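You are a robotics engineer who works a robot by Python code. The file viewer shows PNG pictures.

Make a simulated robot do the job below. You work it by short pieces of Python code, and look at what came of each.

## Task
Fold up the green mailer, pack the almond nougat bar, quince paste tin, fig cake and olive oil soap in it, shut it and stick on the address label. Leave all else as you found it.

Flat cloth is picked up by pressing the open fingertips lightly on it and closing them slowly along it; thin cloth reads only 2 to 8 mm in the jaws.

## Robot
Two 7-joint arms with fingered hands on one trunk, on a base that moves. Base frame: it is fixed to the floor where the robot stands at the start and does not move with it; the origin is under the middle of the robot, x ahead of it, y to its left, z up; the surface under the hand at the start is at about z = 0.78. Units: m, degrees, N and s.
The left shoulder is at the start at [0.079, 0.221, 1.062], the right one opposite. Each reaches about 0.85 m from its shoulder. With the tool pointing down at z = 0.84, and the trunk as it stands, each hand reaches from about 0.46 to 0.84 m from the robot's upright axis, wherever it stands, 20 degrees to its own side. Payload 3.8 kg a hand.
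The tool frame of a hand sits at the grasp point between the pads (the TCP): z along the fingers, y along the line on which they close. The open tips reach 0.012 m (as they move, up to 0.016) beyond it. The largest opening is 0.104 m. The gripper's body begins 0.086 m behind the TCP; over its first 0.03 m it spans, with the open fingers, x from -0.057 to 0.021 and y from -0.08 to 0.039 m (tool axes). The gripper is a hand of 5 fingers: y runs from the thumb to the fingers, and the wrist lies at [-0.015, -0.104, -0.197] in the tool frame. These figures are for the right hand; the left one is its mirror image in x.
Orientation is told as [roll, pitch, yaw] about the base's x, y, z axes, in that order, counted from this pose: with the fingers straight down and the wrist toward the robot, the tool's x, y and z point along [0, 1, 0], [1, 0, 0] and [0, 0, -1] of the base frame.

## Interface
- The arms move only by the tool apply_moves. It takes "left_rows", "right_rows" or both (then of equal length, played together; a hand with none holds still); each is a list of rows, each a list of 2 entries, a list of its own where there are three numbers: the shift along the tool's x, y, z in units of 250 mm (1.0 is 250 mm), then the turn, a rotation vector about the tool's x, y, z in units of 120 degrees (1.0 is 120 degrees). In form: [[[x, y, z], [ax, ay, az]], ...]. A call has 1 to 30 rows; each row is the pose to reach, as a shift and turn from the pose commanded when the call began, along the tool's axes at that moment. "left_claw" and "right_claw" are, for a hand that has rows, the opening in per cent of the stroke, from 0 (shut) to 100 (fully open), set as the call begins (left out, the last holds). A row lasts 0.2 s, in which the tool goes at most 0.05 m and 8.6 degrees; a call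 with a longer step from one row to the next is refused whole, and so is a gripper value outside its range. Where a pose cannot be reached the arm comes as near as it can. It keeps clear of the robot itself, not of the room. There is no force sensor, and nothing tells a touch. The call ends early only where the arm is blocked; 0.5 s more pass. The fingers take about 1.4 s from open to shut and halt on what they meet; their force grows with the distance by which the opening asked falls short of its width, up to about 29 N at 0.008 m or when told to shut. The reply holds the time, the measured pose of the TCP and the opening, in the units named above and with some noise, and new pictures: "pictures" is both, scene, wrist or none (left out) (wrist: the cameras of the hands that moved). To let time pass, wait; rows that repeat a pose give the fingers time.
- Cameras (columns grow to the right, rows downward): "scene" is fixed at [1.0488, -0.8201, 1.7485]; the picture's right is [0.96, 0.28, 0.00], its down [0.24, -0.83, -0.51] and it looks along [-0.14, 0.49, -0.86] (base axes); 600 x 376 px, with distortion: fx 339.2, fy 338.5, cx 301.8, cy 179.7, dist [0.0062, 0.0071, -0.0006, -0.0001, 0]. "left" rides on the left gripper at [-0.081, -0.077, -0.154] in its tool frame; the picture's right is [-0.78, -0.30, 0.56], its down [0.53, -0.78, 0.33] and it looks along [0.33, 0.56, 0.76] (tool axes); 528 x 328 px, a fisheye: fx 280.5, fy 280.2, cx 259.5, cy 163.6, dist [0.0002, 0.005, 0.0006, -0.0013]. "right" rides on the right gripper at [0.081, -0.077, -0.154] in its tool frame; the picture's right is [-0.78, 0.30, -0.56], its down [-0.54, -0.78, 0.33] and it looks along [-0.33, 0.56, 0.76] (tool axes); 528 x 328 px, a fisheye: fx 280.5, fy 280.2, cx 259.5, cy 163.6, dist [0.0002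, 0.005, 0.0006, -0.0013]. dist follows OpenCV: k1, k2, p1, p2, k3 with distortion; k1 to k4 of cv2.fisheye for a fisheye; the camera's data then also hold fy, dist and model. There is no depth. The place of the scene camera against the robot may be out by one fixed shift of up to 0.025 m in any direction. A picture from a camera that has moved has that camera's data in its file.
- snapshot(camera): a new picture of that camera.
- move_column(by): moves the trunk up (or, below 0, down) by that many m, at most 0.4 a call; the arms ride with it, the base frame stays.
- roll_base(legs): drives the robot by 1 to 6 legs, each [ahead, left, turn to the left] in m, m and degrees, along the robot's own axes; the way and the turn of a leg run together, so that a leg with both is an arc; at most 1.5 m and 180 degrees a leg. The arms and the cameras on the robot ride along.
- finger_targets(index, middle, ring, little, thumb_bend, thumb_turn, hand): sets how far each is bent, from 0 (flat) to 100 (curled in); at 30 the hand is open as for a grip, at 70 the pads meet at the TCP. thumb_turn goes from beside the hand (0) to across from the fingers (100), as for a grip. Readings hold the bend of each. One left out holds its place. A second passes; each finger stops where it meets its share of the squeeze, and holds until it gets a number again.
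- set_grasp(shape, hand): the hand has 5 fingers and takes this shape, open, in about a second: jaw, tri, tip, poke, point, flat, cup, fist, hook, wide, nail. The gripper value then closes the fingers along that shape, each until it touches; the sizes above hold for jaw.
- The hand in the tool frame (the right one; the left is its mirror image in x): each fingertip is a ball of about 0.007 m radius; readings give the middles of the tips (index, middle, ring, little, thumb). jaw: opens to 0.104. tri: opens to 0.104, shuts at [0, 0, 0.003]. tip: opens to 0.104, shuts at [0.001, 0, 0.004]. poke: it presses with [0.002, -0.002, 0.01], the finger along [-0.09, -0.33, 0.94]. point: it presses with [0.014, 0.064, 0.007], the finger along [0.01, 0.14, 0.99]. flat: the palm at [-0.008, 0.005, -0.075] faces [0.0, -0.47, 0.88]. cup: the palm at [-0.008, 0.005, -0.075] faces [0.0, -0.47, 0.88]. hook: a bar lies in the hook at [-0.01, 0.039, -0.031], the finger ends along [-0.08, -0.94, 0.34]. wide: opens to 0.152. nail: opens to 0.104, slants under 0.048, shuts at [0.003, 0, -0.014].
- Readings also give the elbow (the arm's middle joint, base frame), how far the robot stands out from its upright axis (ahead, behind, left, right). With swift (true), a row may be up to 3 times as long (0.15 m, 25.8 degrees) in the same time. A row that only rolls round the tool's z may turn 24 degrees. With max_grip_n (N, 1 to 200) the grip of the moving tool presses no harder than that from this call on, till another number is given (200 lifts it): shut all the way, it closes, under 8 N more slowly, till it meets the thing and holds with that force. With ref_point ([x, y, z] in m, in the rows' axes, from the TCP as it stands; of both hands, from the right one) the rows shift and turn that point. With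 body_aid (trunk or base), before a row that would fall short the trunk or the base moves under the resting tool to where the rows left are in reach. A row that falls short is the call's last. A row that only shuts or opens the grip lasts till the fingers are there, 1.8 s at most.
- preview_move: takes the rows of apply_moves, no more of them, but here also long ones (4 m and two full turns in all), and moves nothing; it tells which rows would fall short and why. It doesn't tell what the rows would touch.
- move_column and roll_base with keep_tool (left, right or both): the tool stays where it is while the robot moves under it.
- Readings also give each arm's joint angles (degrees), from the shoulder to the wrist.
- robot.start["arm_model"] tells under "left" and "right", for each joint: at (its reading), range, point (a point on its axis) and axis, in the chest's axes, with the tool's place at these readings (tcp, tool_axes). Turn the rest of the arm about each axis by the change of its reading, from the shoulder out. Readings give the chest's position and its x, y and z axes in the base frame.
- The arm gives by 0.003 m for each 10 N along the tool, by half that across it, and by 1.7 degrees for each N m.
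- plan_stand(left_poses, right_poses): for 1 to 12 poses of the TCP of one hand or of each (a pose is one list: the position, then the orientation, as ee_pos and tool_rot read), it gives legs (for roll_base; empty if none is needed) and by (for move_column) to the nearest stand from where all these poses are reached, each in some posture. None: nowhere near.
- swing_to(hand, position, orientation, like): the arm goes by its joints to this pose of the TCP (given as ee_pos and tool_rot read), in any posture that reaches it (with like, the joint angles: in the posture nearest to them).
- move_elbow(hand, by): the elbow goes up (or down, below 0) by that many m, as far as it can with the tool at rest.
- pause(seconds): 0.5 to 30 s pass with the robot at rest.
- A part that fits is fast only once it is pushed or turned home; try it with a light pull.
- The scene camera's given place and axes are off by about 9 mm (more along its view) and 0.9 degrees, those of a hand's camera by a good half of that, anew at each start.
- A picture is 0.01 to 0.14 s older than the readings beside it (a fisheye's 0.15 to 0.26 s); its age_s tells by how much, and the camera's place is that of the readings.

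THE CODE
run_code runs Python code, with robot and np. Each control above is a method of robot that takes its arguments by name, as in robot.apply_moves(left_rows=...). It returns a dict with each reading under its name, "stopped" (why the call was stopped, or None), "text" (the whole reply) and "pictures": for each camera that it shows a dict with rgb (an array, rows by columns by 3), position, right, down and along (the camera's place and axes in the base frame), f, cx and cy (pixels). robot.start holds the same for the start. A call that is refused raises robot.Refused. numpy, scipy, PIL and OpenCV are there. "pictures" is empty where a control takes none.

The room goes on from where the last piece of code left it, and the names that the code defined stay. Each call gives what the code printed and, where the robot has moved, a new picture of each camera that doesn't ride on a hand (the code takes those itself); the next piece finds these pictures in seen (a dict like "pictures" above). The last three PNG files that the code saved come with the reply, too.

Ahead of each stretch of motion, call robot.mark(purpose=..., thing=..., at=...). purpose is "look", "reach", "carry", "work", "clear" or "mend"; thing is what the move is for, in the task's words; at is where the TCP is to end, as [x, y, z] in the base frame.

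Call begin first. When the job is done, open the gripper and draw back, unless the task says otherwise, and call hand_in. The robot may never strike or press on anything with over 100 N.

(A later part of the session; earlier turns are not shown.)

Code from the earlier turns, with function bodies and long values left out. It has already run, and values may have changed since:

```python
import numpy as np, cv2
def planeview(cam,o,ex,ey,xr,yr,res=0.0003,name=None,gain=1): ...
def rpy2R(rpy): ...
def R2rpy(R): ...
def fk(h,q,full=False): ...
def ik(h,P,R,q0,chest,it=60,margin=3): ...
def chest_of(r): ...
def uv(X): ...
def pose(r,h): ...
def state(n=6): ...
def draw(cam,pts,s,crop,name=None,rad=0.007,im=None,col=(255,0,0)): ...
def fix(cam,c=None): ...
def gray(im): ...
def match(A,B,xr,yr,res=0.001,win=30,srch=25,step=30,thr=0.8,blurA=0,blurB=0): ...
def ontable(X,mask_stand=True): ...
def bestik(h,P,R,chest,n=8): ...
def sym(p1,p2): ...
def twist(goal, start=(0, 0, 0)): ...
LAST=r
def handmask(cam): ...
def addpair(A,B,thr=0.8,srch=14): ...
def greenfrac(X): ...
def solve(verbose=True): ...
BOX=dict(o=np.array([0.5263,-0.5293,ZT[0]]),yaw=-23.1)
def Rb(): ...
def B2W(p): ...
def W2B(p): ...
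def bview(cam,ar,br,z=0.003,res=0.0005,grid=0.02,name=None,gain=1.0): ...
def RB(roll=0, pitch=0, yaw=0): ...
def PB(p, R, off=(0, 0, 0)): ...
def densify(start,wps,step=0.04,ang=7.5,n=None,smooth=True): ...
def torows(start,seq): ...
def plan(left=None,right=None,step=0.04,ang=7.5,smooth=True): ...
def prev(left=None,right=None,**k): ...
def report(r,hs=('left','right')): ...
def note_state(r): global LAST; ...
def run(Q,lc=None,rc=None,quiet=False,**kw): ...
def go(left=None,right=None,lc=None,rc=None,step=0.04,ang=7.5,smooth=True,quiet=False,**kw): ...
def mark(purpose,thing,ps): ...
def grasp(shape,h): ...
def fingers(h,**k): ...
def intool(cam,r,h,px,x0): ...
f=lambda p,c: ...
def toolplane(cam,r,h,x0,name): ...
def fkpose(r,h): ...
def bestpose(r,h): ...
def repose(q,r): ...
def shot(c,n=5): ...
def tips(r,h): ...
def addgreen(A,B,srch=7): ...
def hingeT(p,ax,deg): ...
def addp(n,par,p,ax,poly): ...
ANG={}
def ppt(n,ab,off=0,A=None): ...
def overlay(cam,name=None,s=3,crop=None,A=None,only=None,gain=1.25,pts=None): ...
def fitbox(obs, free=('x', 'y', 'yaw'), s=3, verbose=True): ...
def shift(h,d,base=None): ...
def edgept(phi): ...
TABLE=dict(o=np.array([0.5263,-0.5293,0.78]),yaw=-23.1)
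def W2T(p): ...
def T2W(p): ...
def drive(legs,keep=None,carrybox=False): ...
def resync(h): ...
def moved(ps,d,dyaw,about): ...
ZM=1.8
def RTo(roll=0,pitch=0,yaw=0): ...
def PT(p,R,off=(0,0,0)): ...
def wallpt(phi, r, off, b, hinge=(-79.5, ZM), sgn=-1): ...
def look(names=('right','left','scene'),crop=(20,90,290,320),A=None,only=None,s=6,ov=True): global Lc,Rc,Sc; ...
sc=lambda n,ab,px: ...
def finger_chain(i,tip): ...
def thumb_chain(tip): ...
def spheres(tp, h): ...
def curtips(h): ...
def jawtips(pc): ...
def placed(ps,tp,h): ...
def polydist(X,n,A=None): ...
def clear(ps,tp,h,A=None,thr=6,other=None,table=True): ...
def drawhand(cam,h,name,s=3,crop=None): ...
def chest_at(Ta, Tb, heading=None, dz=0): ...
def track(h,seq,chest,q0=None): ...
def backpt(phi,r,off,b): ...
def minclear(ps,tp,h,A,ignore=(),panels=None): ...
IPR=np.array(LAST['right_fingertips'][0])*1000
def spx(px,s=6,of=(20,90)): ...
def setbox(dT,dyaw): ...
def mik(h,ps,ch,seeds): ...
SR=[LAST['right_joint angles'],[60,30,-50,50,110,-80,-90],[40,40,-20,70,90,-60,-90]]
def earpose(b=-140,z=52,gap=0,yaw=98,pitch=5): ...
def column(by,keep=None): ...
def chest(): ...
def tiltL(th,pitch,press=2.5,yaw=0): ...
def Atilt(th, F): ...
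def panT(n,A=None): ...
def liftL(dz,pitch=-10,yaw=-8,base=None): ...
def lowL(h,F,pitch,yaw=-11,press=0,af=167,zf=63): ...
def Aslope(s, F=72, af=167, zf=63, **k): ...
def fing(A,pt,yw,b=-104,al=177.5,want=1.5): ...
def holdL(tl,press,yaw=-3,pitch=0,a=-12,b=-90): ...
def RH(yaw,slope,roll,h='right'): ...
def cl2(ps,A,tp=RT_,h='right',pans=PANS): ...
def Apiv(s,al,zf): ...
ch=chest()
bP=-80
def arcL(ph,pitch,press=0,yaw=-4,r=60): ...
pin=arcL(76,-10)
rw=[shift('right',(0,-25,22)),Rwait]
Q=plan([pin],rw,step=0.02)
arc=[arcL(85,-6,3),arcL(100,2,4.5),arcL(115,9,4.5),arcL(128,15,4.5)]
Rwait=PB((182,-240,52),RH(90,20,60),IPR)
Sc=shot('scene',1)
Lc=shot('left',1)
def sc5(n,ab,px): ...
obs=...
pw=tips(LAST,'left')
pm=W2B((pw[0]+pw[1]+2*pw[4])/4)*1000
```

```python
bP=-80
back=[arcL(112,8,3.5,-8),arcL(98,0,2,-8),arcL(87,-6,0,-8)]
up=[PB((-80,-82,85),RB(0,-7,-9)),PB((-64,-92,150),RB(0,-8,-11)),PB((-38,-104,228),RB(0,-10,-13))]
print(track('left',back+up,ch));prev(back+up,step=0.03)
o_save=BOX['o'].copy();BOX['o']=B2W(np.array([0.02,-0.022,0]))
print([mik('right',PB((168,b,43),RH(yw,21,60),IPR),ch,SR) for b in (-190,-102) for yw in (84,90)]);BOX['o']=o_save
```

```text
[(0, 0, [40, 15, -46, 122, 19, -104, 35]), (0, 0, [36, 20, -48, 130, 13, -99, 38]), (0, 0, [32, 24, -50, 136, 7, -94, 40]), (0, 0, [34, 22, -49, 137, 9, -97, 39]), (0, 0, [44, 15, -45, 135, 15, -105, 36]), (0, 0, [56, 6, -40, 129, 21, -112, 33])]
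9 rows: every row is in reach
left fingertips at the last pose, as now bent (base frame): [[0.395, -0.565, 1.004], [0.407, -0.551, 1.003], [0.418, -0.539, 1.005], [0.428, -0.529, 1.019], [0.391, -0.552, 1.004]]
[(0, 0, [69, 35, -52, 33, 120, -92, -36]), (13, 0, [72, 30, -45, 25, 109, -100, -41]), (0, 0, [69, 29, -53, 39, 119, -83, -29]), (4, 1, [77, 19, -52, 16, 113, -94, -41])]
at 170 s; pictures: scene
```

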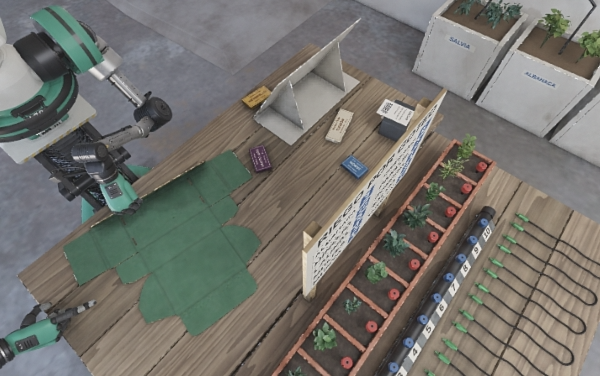

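```python
up=[PB((-82,-82,85),RB(0,-7,-9)),PB((-72,-90,150),RB(0,-9,-12)),PB((-52,-100,228),RB(0,-12,-15))]
mark('work','green mailer (lift its front)',up[-1])
go(back,step=0.012,ang=5)
go(up,step=0.024)
ANG.update(F=78,ry=20,tz=125,tilt=0,eFR=0);BOX['o']=B2W(np.array([0.012,-0.02,0]))
look()
```

```text
MSG ["left joints allow a turn about the tool's z of: [240.0, -50.0]"]
left tcp [-83.9 -79.7  63.8] err [-0.9  0.2 -0.9] [-0.   0.4 -0.2] w 0.0001 bend [71.0, 71.0, 72.0, 72.0, 68.0, 100.0] q [31.8, 23.7, -49.5, 136.0, 7.6, -94.6, 39.7]
   tips [[-79.6, -86.3, 61.4], [-80.0, -67.5, 60.1], [-79.8, -52.8, 63.7], [-80.7, -38.4, 75.9], [-91.0, -78.9, 61.2]]
MSG ["left joints allow a turn about the tool's z of: [230.0, -110.0]"]
left tcp [ -51.4 -100.2  226.3] err [ 0.6 -0.2 -1.7] [0.2 0.4 0.1] w 0.0001 bend [70.0, 71.0, 72.0, 72.0, 69.0, 100.0] q [58.3, 13.3, -42.2, 132.7, 26.9, -108.7, 38.0]
   tips [[-45.3, -107.3, 224.5], [-45.8, -90.3, 222.3], [-46.2, -73.5, 227.1], [-43.1, -58.0, 239.5], [-57.5, -99.2, 224.5]]
at 174 s; pictures: scene, a.png, b.png, c.png
```

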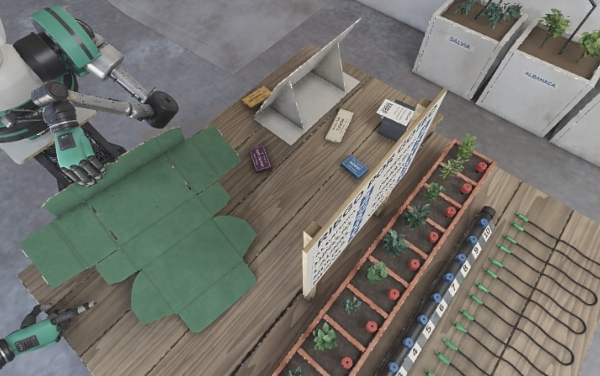

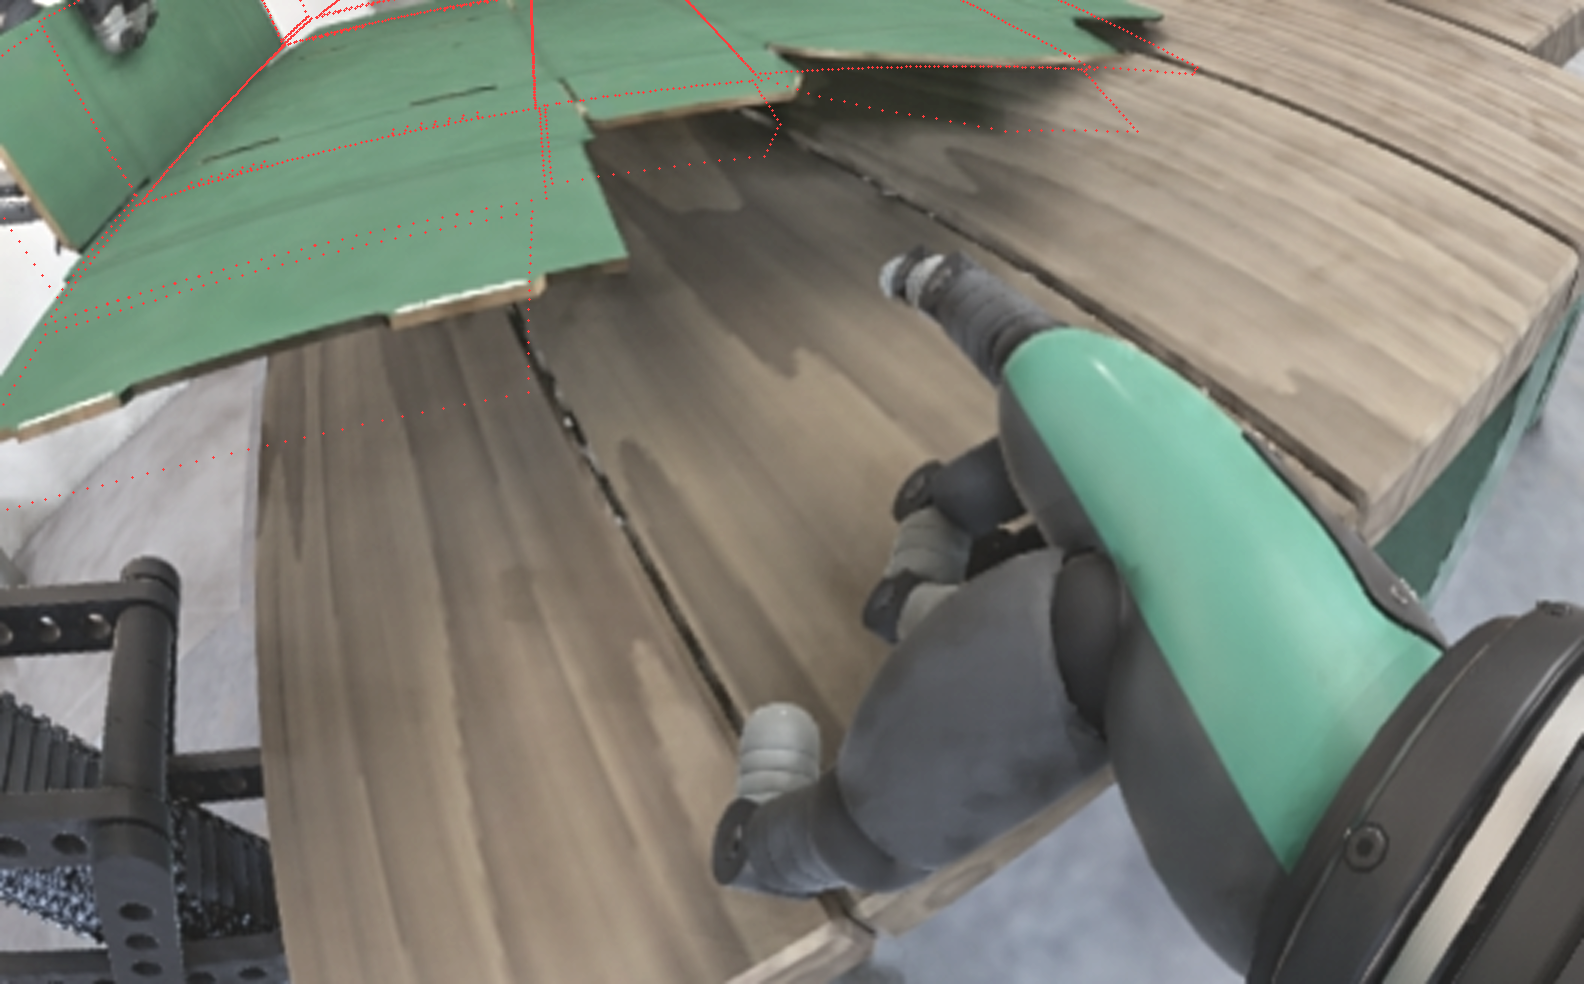

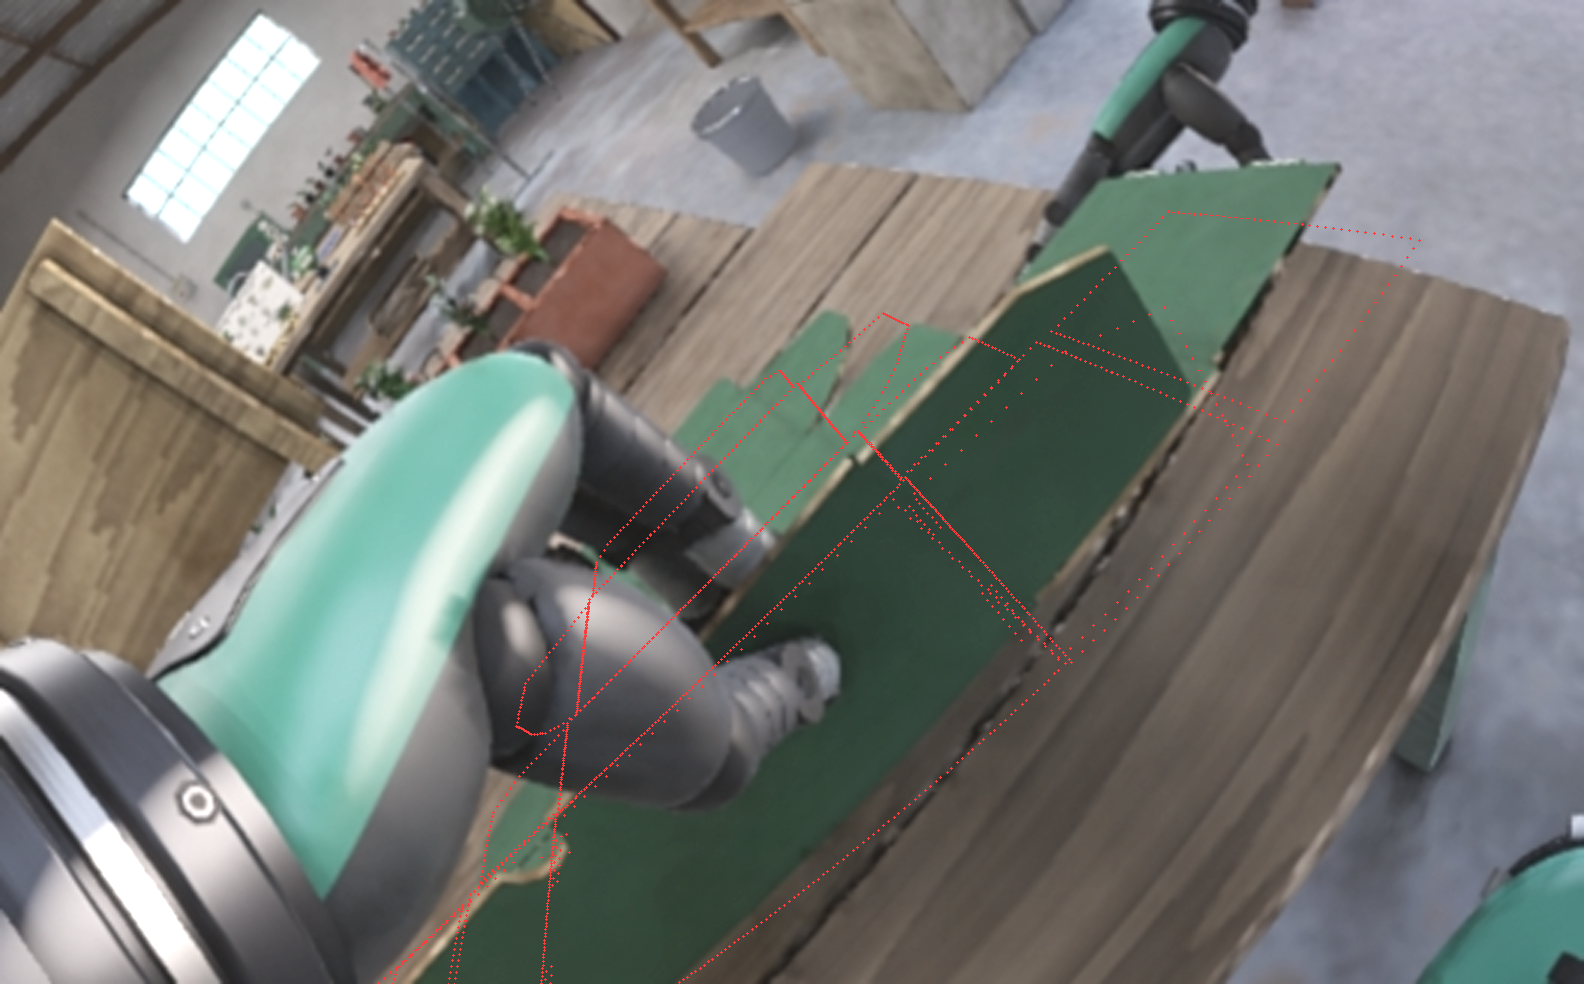

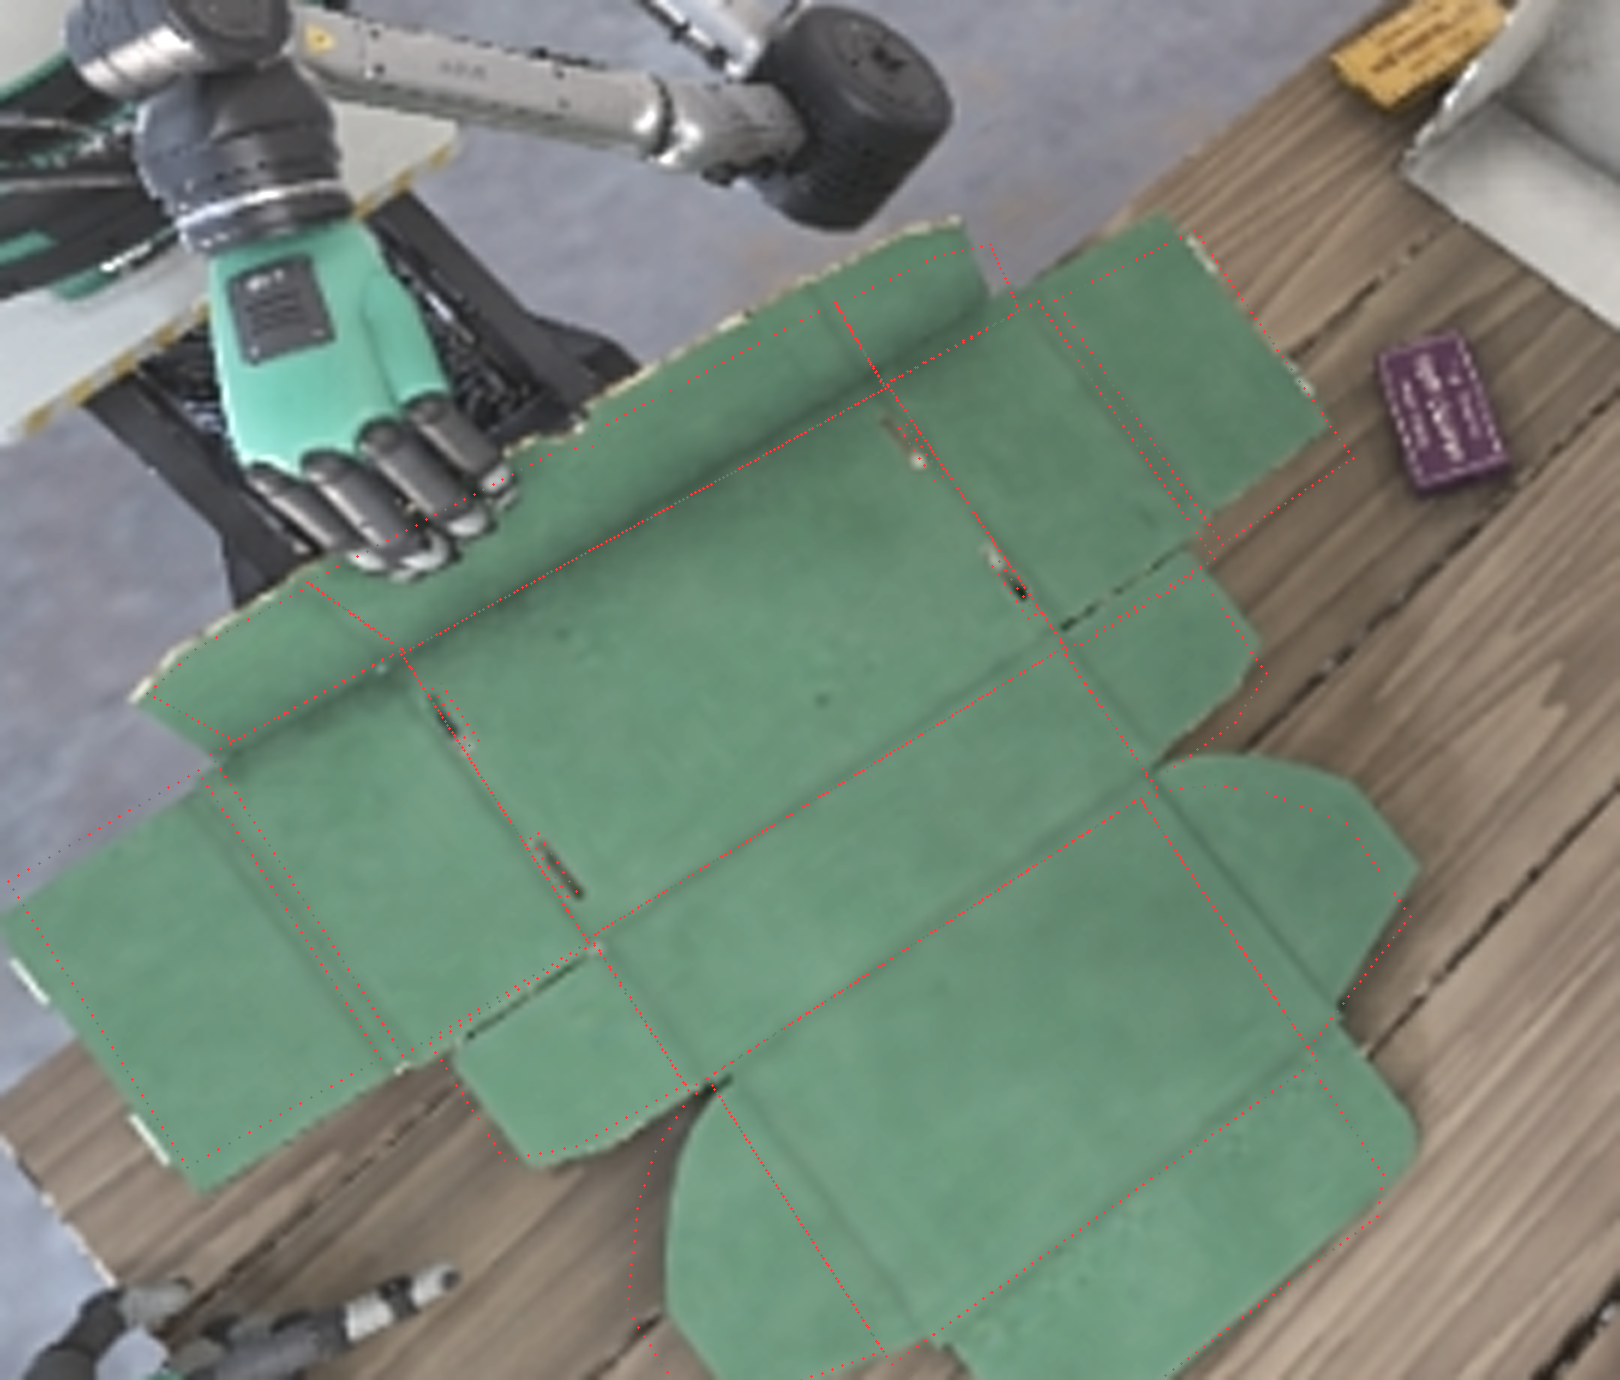

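```python
obs=[sc('iR',(74,-295),(201,1198)),sc('iL',(-74,295),(1161,211)),sc('iL',(74,295),(1331,424)),sc('dL',(286,187),(1421,868)),sc('eBR',(145,-196),(536,1169)),sc('eBL',(145,196),(1262,644)),sc('eFL',(-146,196),(957,220)),sc('eFR',(-146,-196),(133,697)),sc('lid',(163,-112),(731,1079)),sc('lid',(163,112),(1148,771)),sc('lid',(317,112),(1335,1010)),
(Rc,'eBR',(145,-196),(793,93)),(Rc,'eBR',(83,-196),(594,123)),(Rc,'lid',(163,-112),(770,46)),(Rc,'iR',(74,-295),(627,263)),(Rc,'dR',(286,-187),(1114,56)),(Rc,'oR',(-81,-207),(67,279)),
(Lc,'iR',(-74,-295),(1339,164)),(Lc,'iR',(74,-295),(1101,181)),(Lc,'dR',(286,-187),(826,309)),(Lc,'eBR',(145,-196),(912,323)),(Lc,'eFR',(-146,-196),(1106,249)),(Lc,'eFR',(-160.5,-120.5),(859,458))]
fitbox(obs,free=('x','y','yaw','rx','ry','tz','F','B','lid','eFR'))
print(W2T(BOX['o']),BOX['yaw']-TABLE['yaw']);resync('right');resync('left');report(LAST)
for n,ab in (('lid',(176,-104)),('lid',(176,104)),('tuck',(394,-95)),('base',(-79.5,-80))):print(n,ab,ppt(n,ab).round(0))
overlay(Rc,'a.png');ch=chest()
for yw in (80,85,90):
  for sl in (20,):
    seq=[PB(ppt('lid',(al,b),-d),RH(yw,sl,60),IPR) for al,b,d in ((180,-180,28),(178,-140,28),(176,-104,28))]
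    print(yw,sl,[cl2(s,ANG) for s in seq],[mik('right',s,ch,SR)[0::2] for s in seq[::2]])
```

```text
{'x': 482.4, 'y': -517.5, 'yaw': -30.4, 'rx': -2.7, 'ry': 21.2, 'tz': 125.8, 'F': 76.2, 'B': 2.5, 'lid': 2.7, 'eFR': -2.7} res px [0.9, 0.8, -0.6, 0.8, -0.2, 1.0, 0.8, -0.7, 0.1, 0.4, 0.3, -0.5, 1.6, 1.6, 0.4, 2.1, 1.1, -0.9, 0.2, -0.3, 1.9, 0.1, 2.0, -0.0, 0.1, 0.4, -1.7, -1.1, -0.1, -2.5, 7.9, -0.5, -4.9, -3.1, 2.3, 0.6, 2.4, 1.4, 1.6, 1.0, 4.4, 1.9, 0.8, -1.2, 0.1, 0.3]
[-45.04205195  -6.41776404   0.        ] -7.310560894206645
left tcp [-69.  -74.1 226.3] err [ 0.  -0.3 -0.3] [-0. -0. -0.] w 0.0001 bend [70.0, 71.0, 72.0, 72.0, 69.0, 100.0] q [58.3, 13.3, -42.2, 132.7, 26.9, -108.7, 38.0]
   tips [[-63.6, -81.7, 224.5], [-62.6, -64.7, 222.3], [-61.7, -47.9, 227.1], [-57.3, -32.7, 239.5], [-75.0, -72.7, 224.5]]
right tcp [  64.  -322.8   28.3] err [ 0.2  0.2 -1.1] [0.  0.1 0. ] w 0.1098 bend [0.0, 93.0, 95.0, 96.0, 44.0, 99.0] q [58.6, 35.9, -23.9, 39.3, 100.9, -101.6, -34.5]
   tips [[133.5, -255.2, 50.9], [95.7, -353.0, 49.4], [105.5, -366.7, 41.3], [114.0, -373.3, 35.9], [55.5, -351.9, 40.2]]
lid (176, -104) [ 168. -104.   73.]
lid (176, 104) [165. 104.  64.]
tuck (394, -95) [378. -94.  12.]
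base (-79.5, -80) [-72. -80. 160.]
80 20 [(np.float64(27.0), (41, 't0-iR'), (7, np.str_('l1'))), (np.float64(9.7), (27, 'palm-eBR'), (5, np.str_('l1'))), (np.float64(-4.9), (-5, 'palm-eBR'), (4, np.str_('l1')))] [(0, [71, 31, -52, 30, 120, -91, -37]), (0, [68, 29, -53, 42, 119, -82, -28])]
85 20 [(np.float64(27.4), (50, 't0-iR'), (7, np.str_('l1'))), (np.float64(12.8), (31, 'palm-eBR'), (5, np.str_('l1'))), (np.float64(-0.8), (2, 'palm-eBR'), (4, np.str_('l1')))] [(12, [72, 28, -46, 25, 111, -97, -39]), (0, [75, 19, -55, 20, 117, -92, -39])]
90 20 [(np.float64(27.4), (60, 't0-iR'), (7, np.str_('l1'))), (np.float64(14.8), (35, 'palm-eBR'), (5, np.str_('l1'))), (np.float64(2.6), (9, 'palm-eBR'), (4, np.str_('l1')))] [(29, [74, 27, -46, 25, 109, -101, -41]), (17, [74, 21, -51, 25, 113, -95, -38])]
at 174 s; pictures: a.png
```

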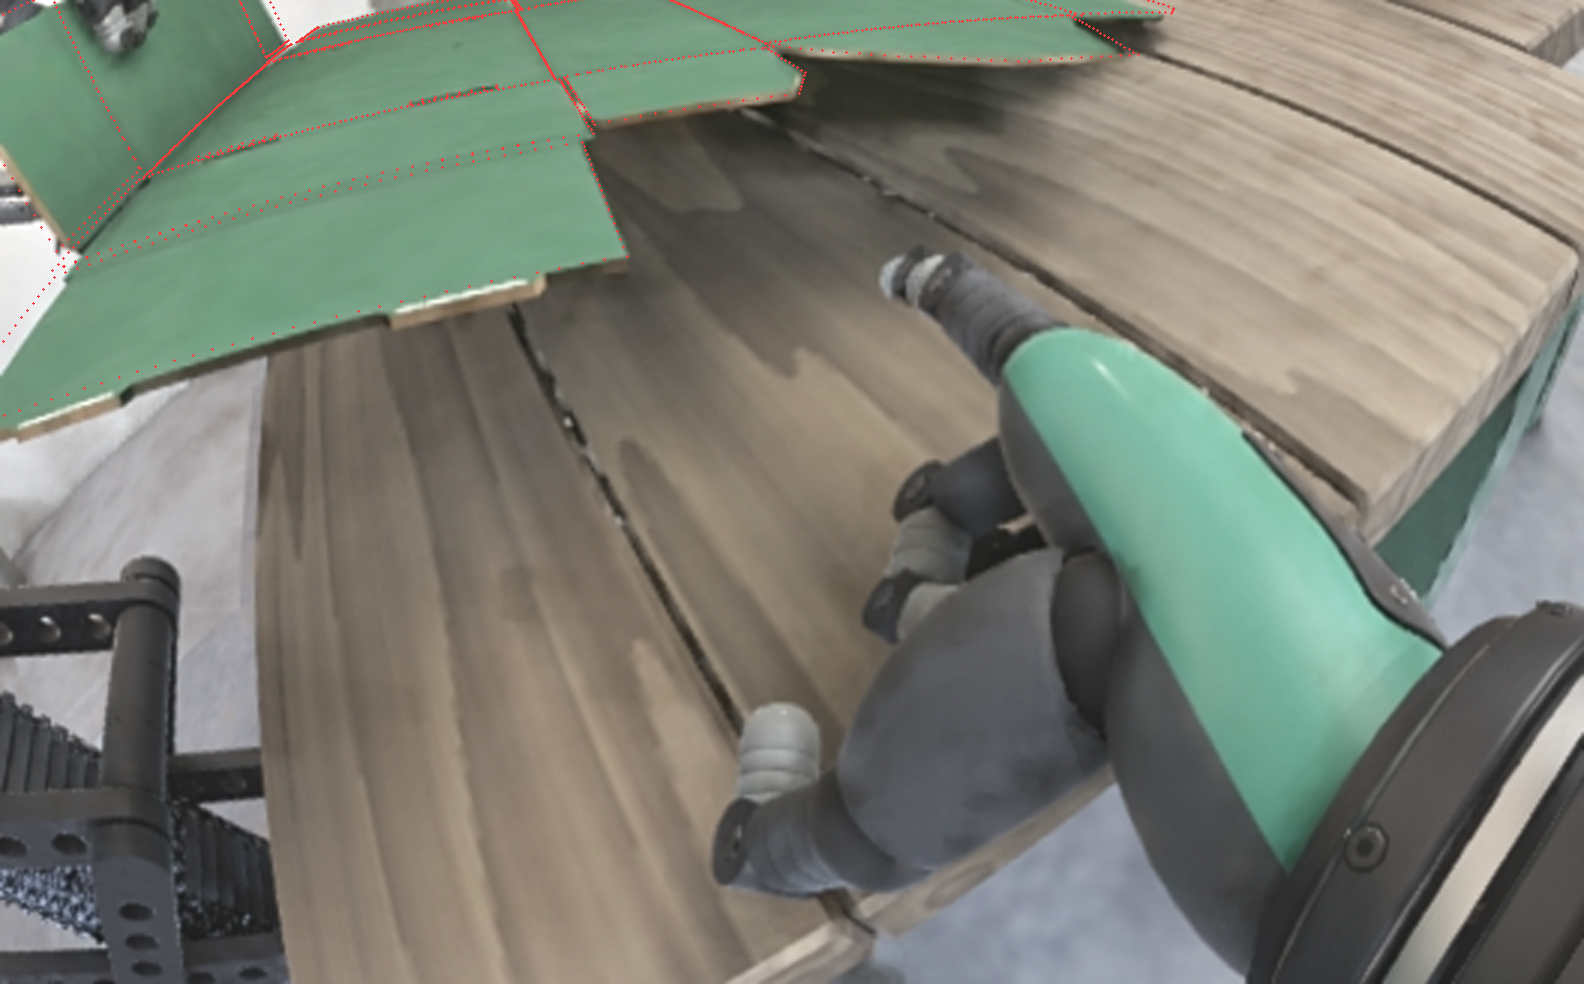

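```python
for yw,al in ((82,184),(82,188),(84,183)):
    seq=[PB(ppt('lid',(a_,b),-d),RH(yw,20,60),IPR) for a_,b,d in ((al-8,-180,28),(al-3,-140,28),(al,-104,28))]
    print(yw,al,[cl2(s,ANG) for s in seq],[mik('right',s,ch,SR)[0::2] for s in seq[::2]])
    out=[]
    for s in (19,0,-15):
        A=Apiv(s,al,74);ps=PB((al*np.cos(np.radians(s))-28*np.sin(np.radians(s)),-104,46),RH(yw,20,60),IPR);out.append(cl2(ps,A)[:2])
    print('   see-saw',out)
prev(None,[PB(ppt('lid',(a_,b),-28),RH(82,20,60),IPR) for a_,b in ((176,-180),(181,-140),(184,-104))])
```

```text
82 184 [(np.float64(24.7), (41, 't0-iR'), (8, np.str_('l1'))), (np.float64(13.4), (30, 'palm-eBR'), (5, np.str_('l1'))), (np.float64(2.7), (4, 'palm-eBR'), (2, np.str_('l1')))] [(0, [73, 28, -53, 24, 119, -95, -40]), (0, [73, 23, -54, 27, 118, -88, -35])]
   see-saw [(np.float64(0.8), (2, 'palm-eBR')), (np.float64(0.7), (12, 'palm-eBR')), (np.float64(-1.3), (11, 't3-eBR'))]
82 188 [(np.float64(27.4), (44, 't0-iR'), (7, np.str_('l1'))), (np.float64(14.9), (31, 'palm-eBR'), (3, np.str_('l1'))), (np.float64(5.6), (8, 'palm-eBR'), (1, np.str_('l1')))] [(0, [77, 24, -54, 14, 118, -97, -44]), (0, [75, 20, -54, 21, 118, -89, -38])]
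   see-saw [(np.float64(4.0), (6, 'palm-eBR')), (np.float64(-0.8), (15, 'palm-eBR')), (np.float64(-3.0), (11, 't3-eBR'))]
84 183 [(np.float64(24.5), (44, 't0-iR'), (8, np.str_('l1'))), (np.float64(13.7), (31, 'palm-eBR'), (5, np.str_('l1'))), (np.float64(3.5), (6, 'palm-eBR'), (2, np.str_('l1')))] [(2, [76, 21, -32, 11, 95, -101, -45]), (1, [76, 14, -32, 11, 95, -95, -42])]
   see-saw [(np.float64(1.7), (4, 'palm-eBR')), (np.float64(0.5), (14, 'palm-eBR')), (np.float64(-1.1), (13, 't3-eBR'))]
4 rows: every row is in reach
right fingertips at the last pose, as now bent (base frame): [[0.573, -0.691, 0.824], [0.493, -0.759, 0.822], [0.496, -0.775, 0.814], [0.5, -0.786, 0.809], [0.459, -0.74, 0.812]]
at 174 s; pictures: scene
```

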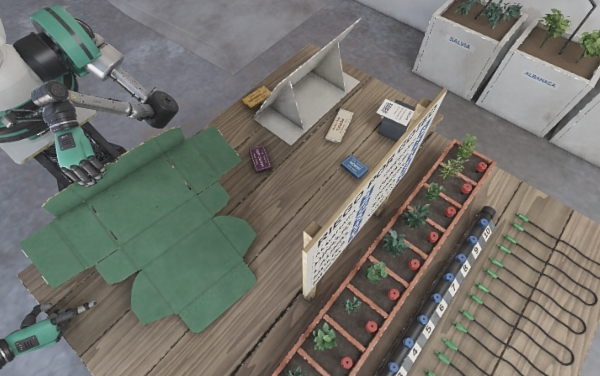

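```python
rw=[PB(ppt('lid',(a_,b),-d),RH(yw,20,60),IPR) for a_,b,d,yw in ((174,-180,28,82),(180,-140,28,82),(183,-104,27,82.5))]
print((W2B(rw[-1][0]+rw[-1][1]@IPR/1000)*1000).round(0))
def lowL(h,F,pitch,yaw=-19,press=0,af=165,zf=74,b=-74):
    s=np.arcsin((h-zf)/254);a=af-254*np.cos(s);ab=np.radians(F)+s;r=62.5-press
    return PB((a-r*np.cos(ab),b,h+r*np.sin(ab)+1),RB(0,pitch,yaw))
LW=[lowL(160,76,-12),lowL(118,79,-13),lowL(74,82,-13),lowL(35,85,-13,-18),lowL(2,87,-13,-17,press=1.5)]
print([(W2B(p[0])*1000).round(0).tolist() for p in LW])
mark('reach','green mailer (lid corner)',rw[-1])
go(None,rw,step=0.03)
mark('carry','green mailer (front down)',LW[-1])
go(LW[1:],step=0.024)
ANG.update(rx=0,ry=0,tz=0,tilt=16.5,B=0,lid=0,F=87)
Rc=shot('right',2);Lc=shot('left',2);Sc=shot('scene',2);overlay(Rc,'a.png');overlay(Lc,'b.png');overlay(Sc,'c.png',6,(20,90,290,320))
```

```text
[ 167. -105.   45.]
[[-68.0, -74.0, 223.0], [-86.0, -74.0, 181.0], [-98.0, -74.0, 137.0], [-101.0, -74.0, 97.0], [-99.0, -74.0, 61.0]]
MSG ["right joints allow a turn about the tool's z of: [110.0, 0.0]"]
right tcp [ 100.4 -173.5   24.3] err [ 0.1  2.2 -0.1] [ 0.2 -0.1  0.2] w 0.1098 bend [0.0, 93.0, 95.0, 96.0, 44.0, 99.0] q [68.7, 17.7, -28.0, 26.6, 93.5, -93.5, -33.9]
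   tips [[166.0, -102.7, 46.2], [133.1, -202.1, 44.6], [143.6, -215.4, 36.4], [152.4, -221.6, 31.1], [93.0, -203.1, 35.2]]
MSG ["left joints allow a turn about the tool's z of: [250.0, -70.0]"]
left tcp [-98.4 -74.9  61.5] err [ 0.5 -0.9  1. ] [ 0.2 -0.2 -0.3] w 0.0001 bend [71.0, 72.0, 72.0, 72.0, 68.0, 100.0] q [35.8, 29.0, -58.4, 136.7, 3.5, -84.7, 45.5]
   tips [[-95.0, -82.5, 58.5], [-93.1, -64.5, 57.6], [-91.7, -47.9, 60.8], [-88.5, -33.0, 73.9], [-105.6, -73.3, 58.0]]
at 178 s; pictures: scene, a.png, b.png, c.png
```

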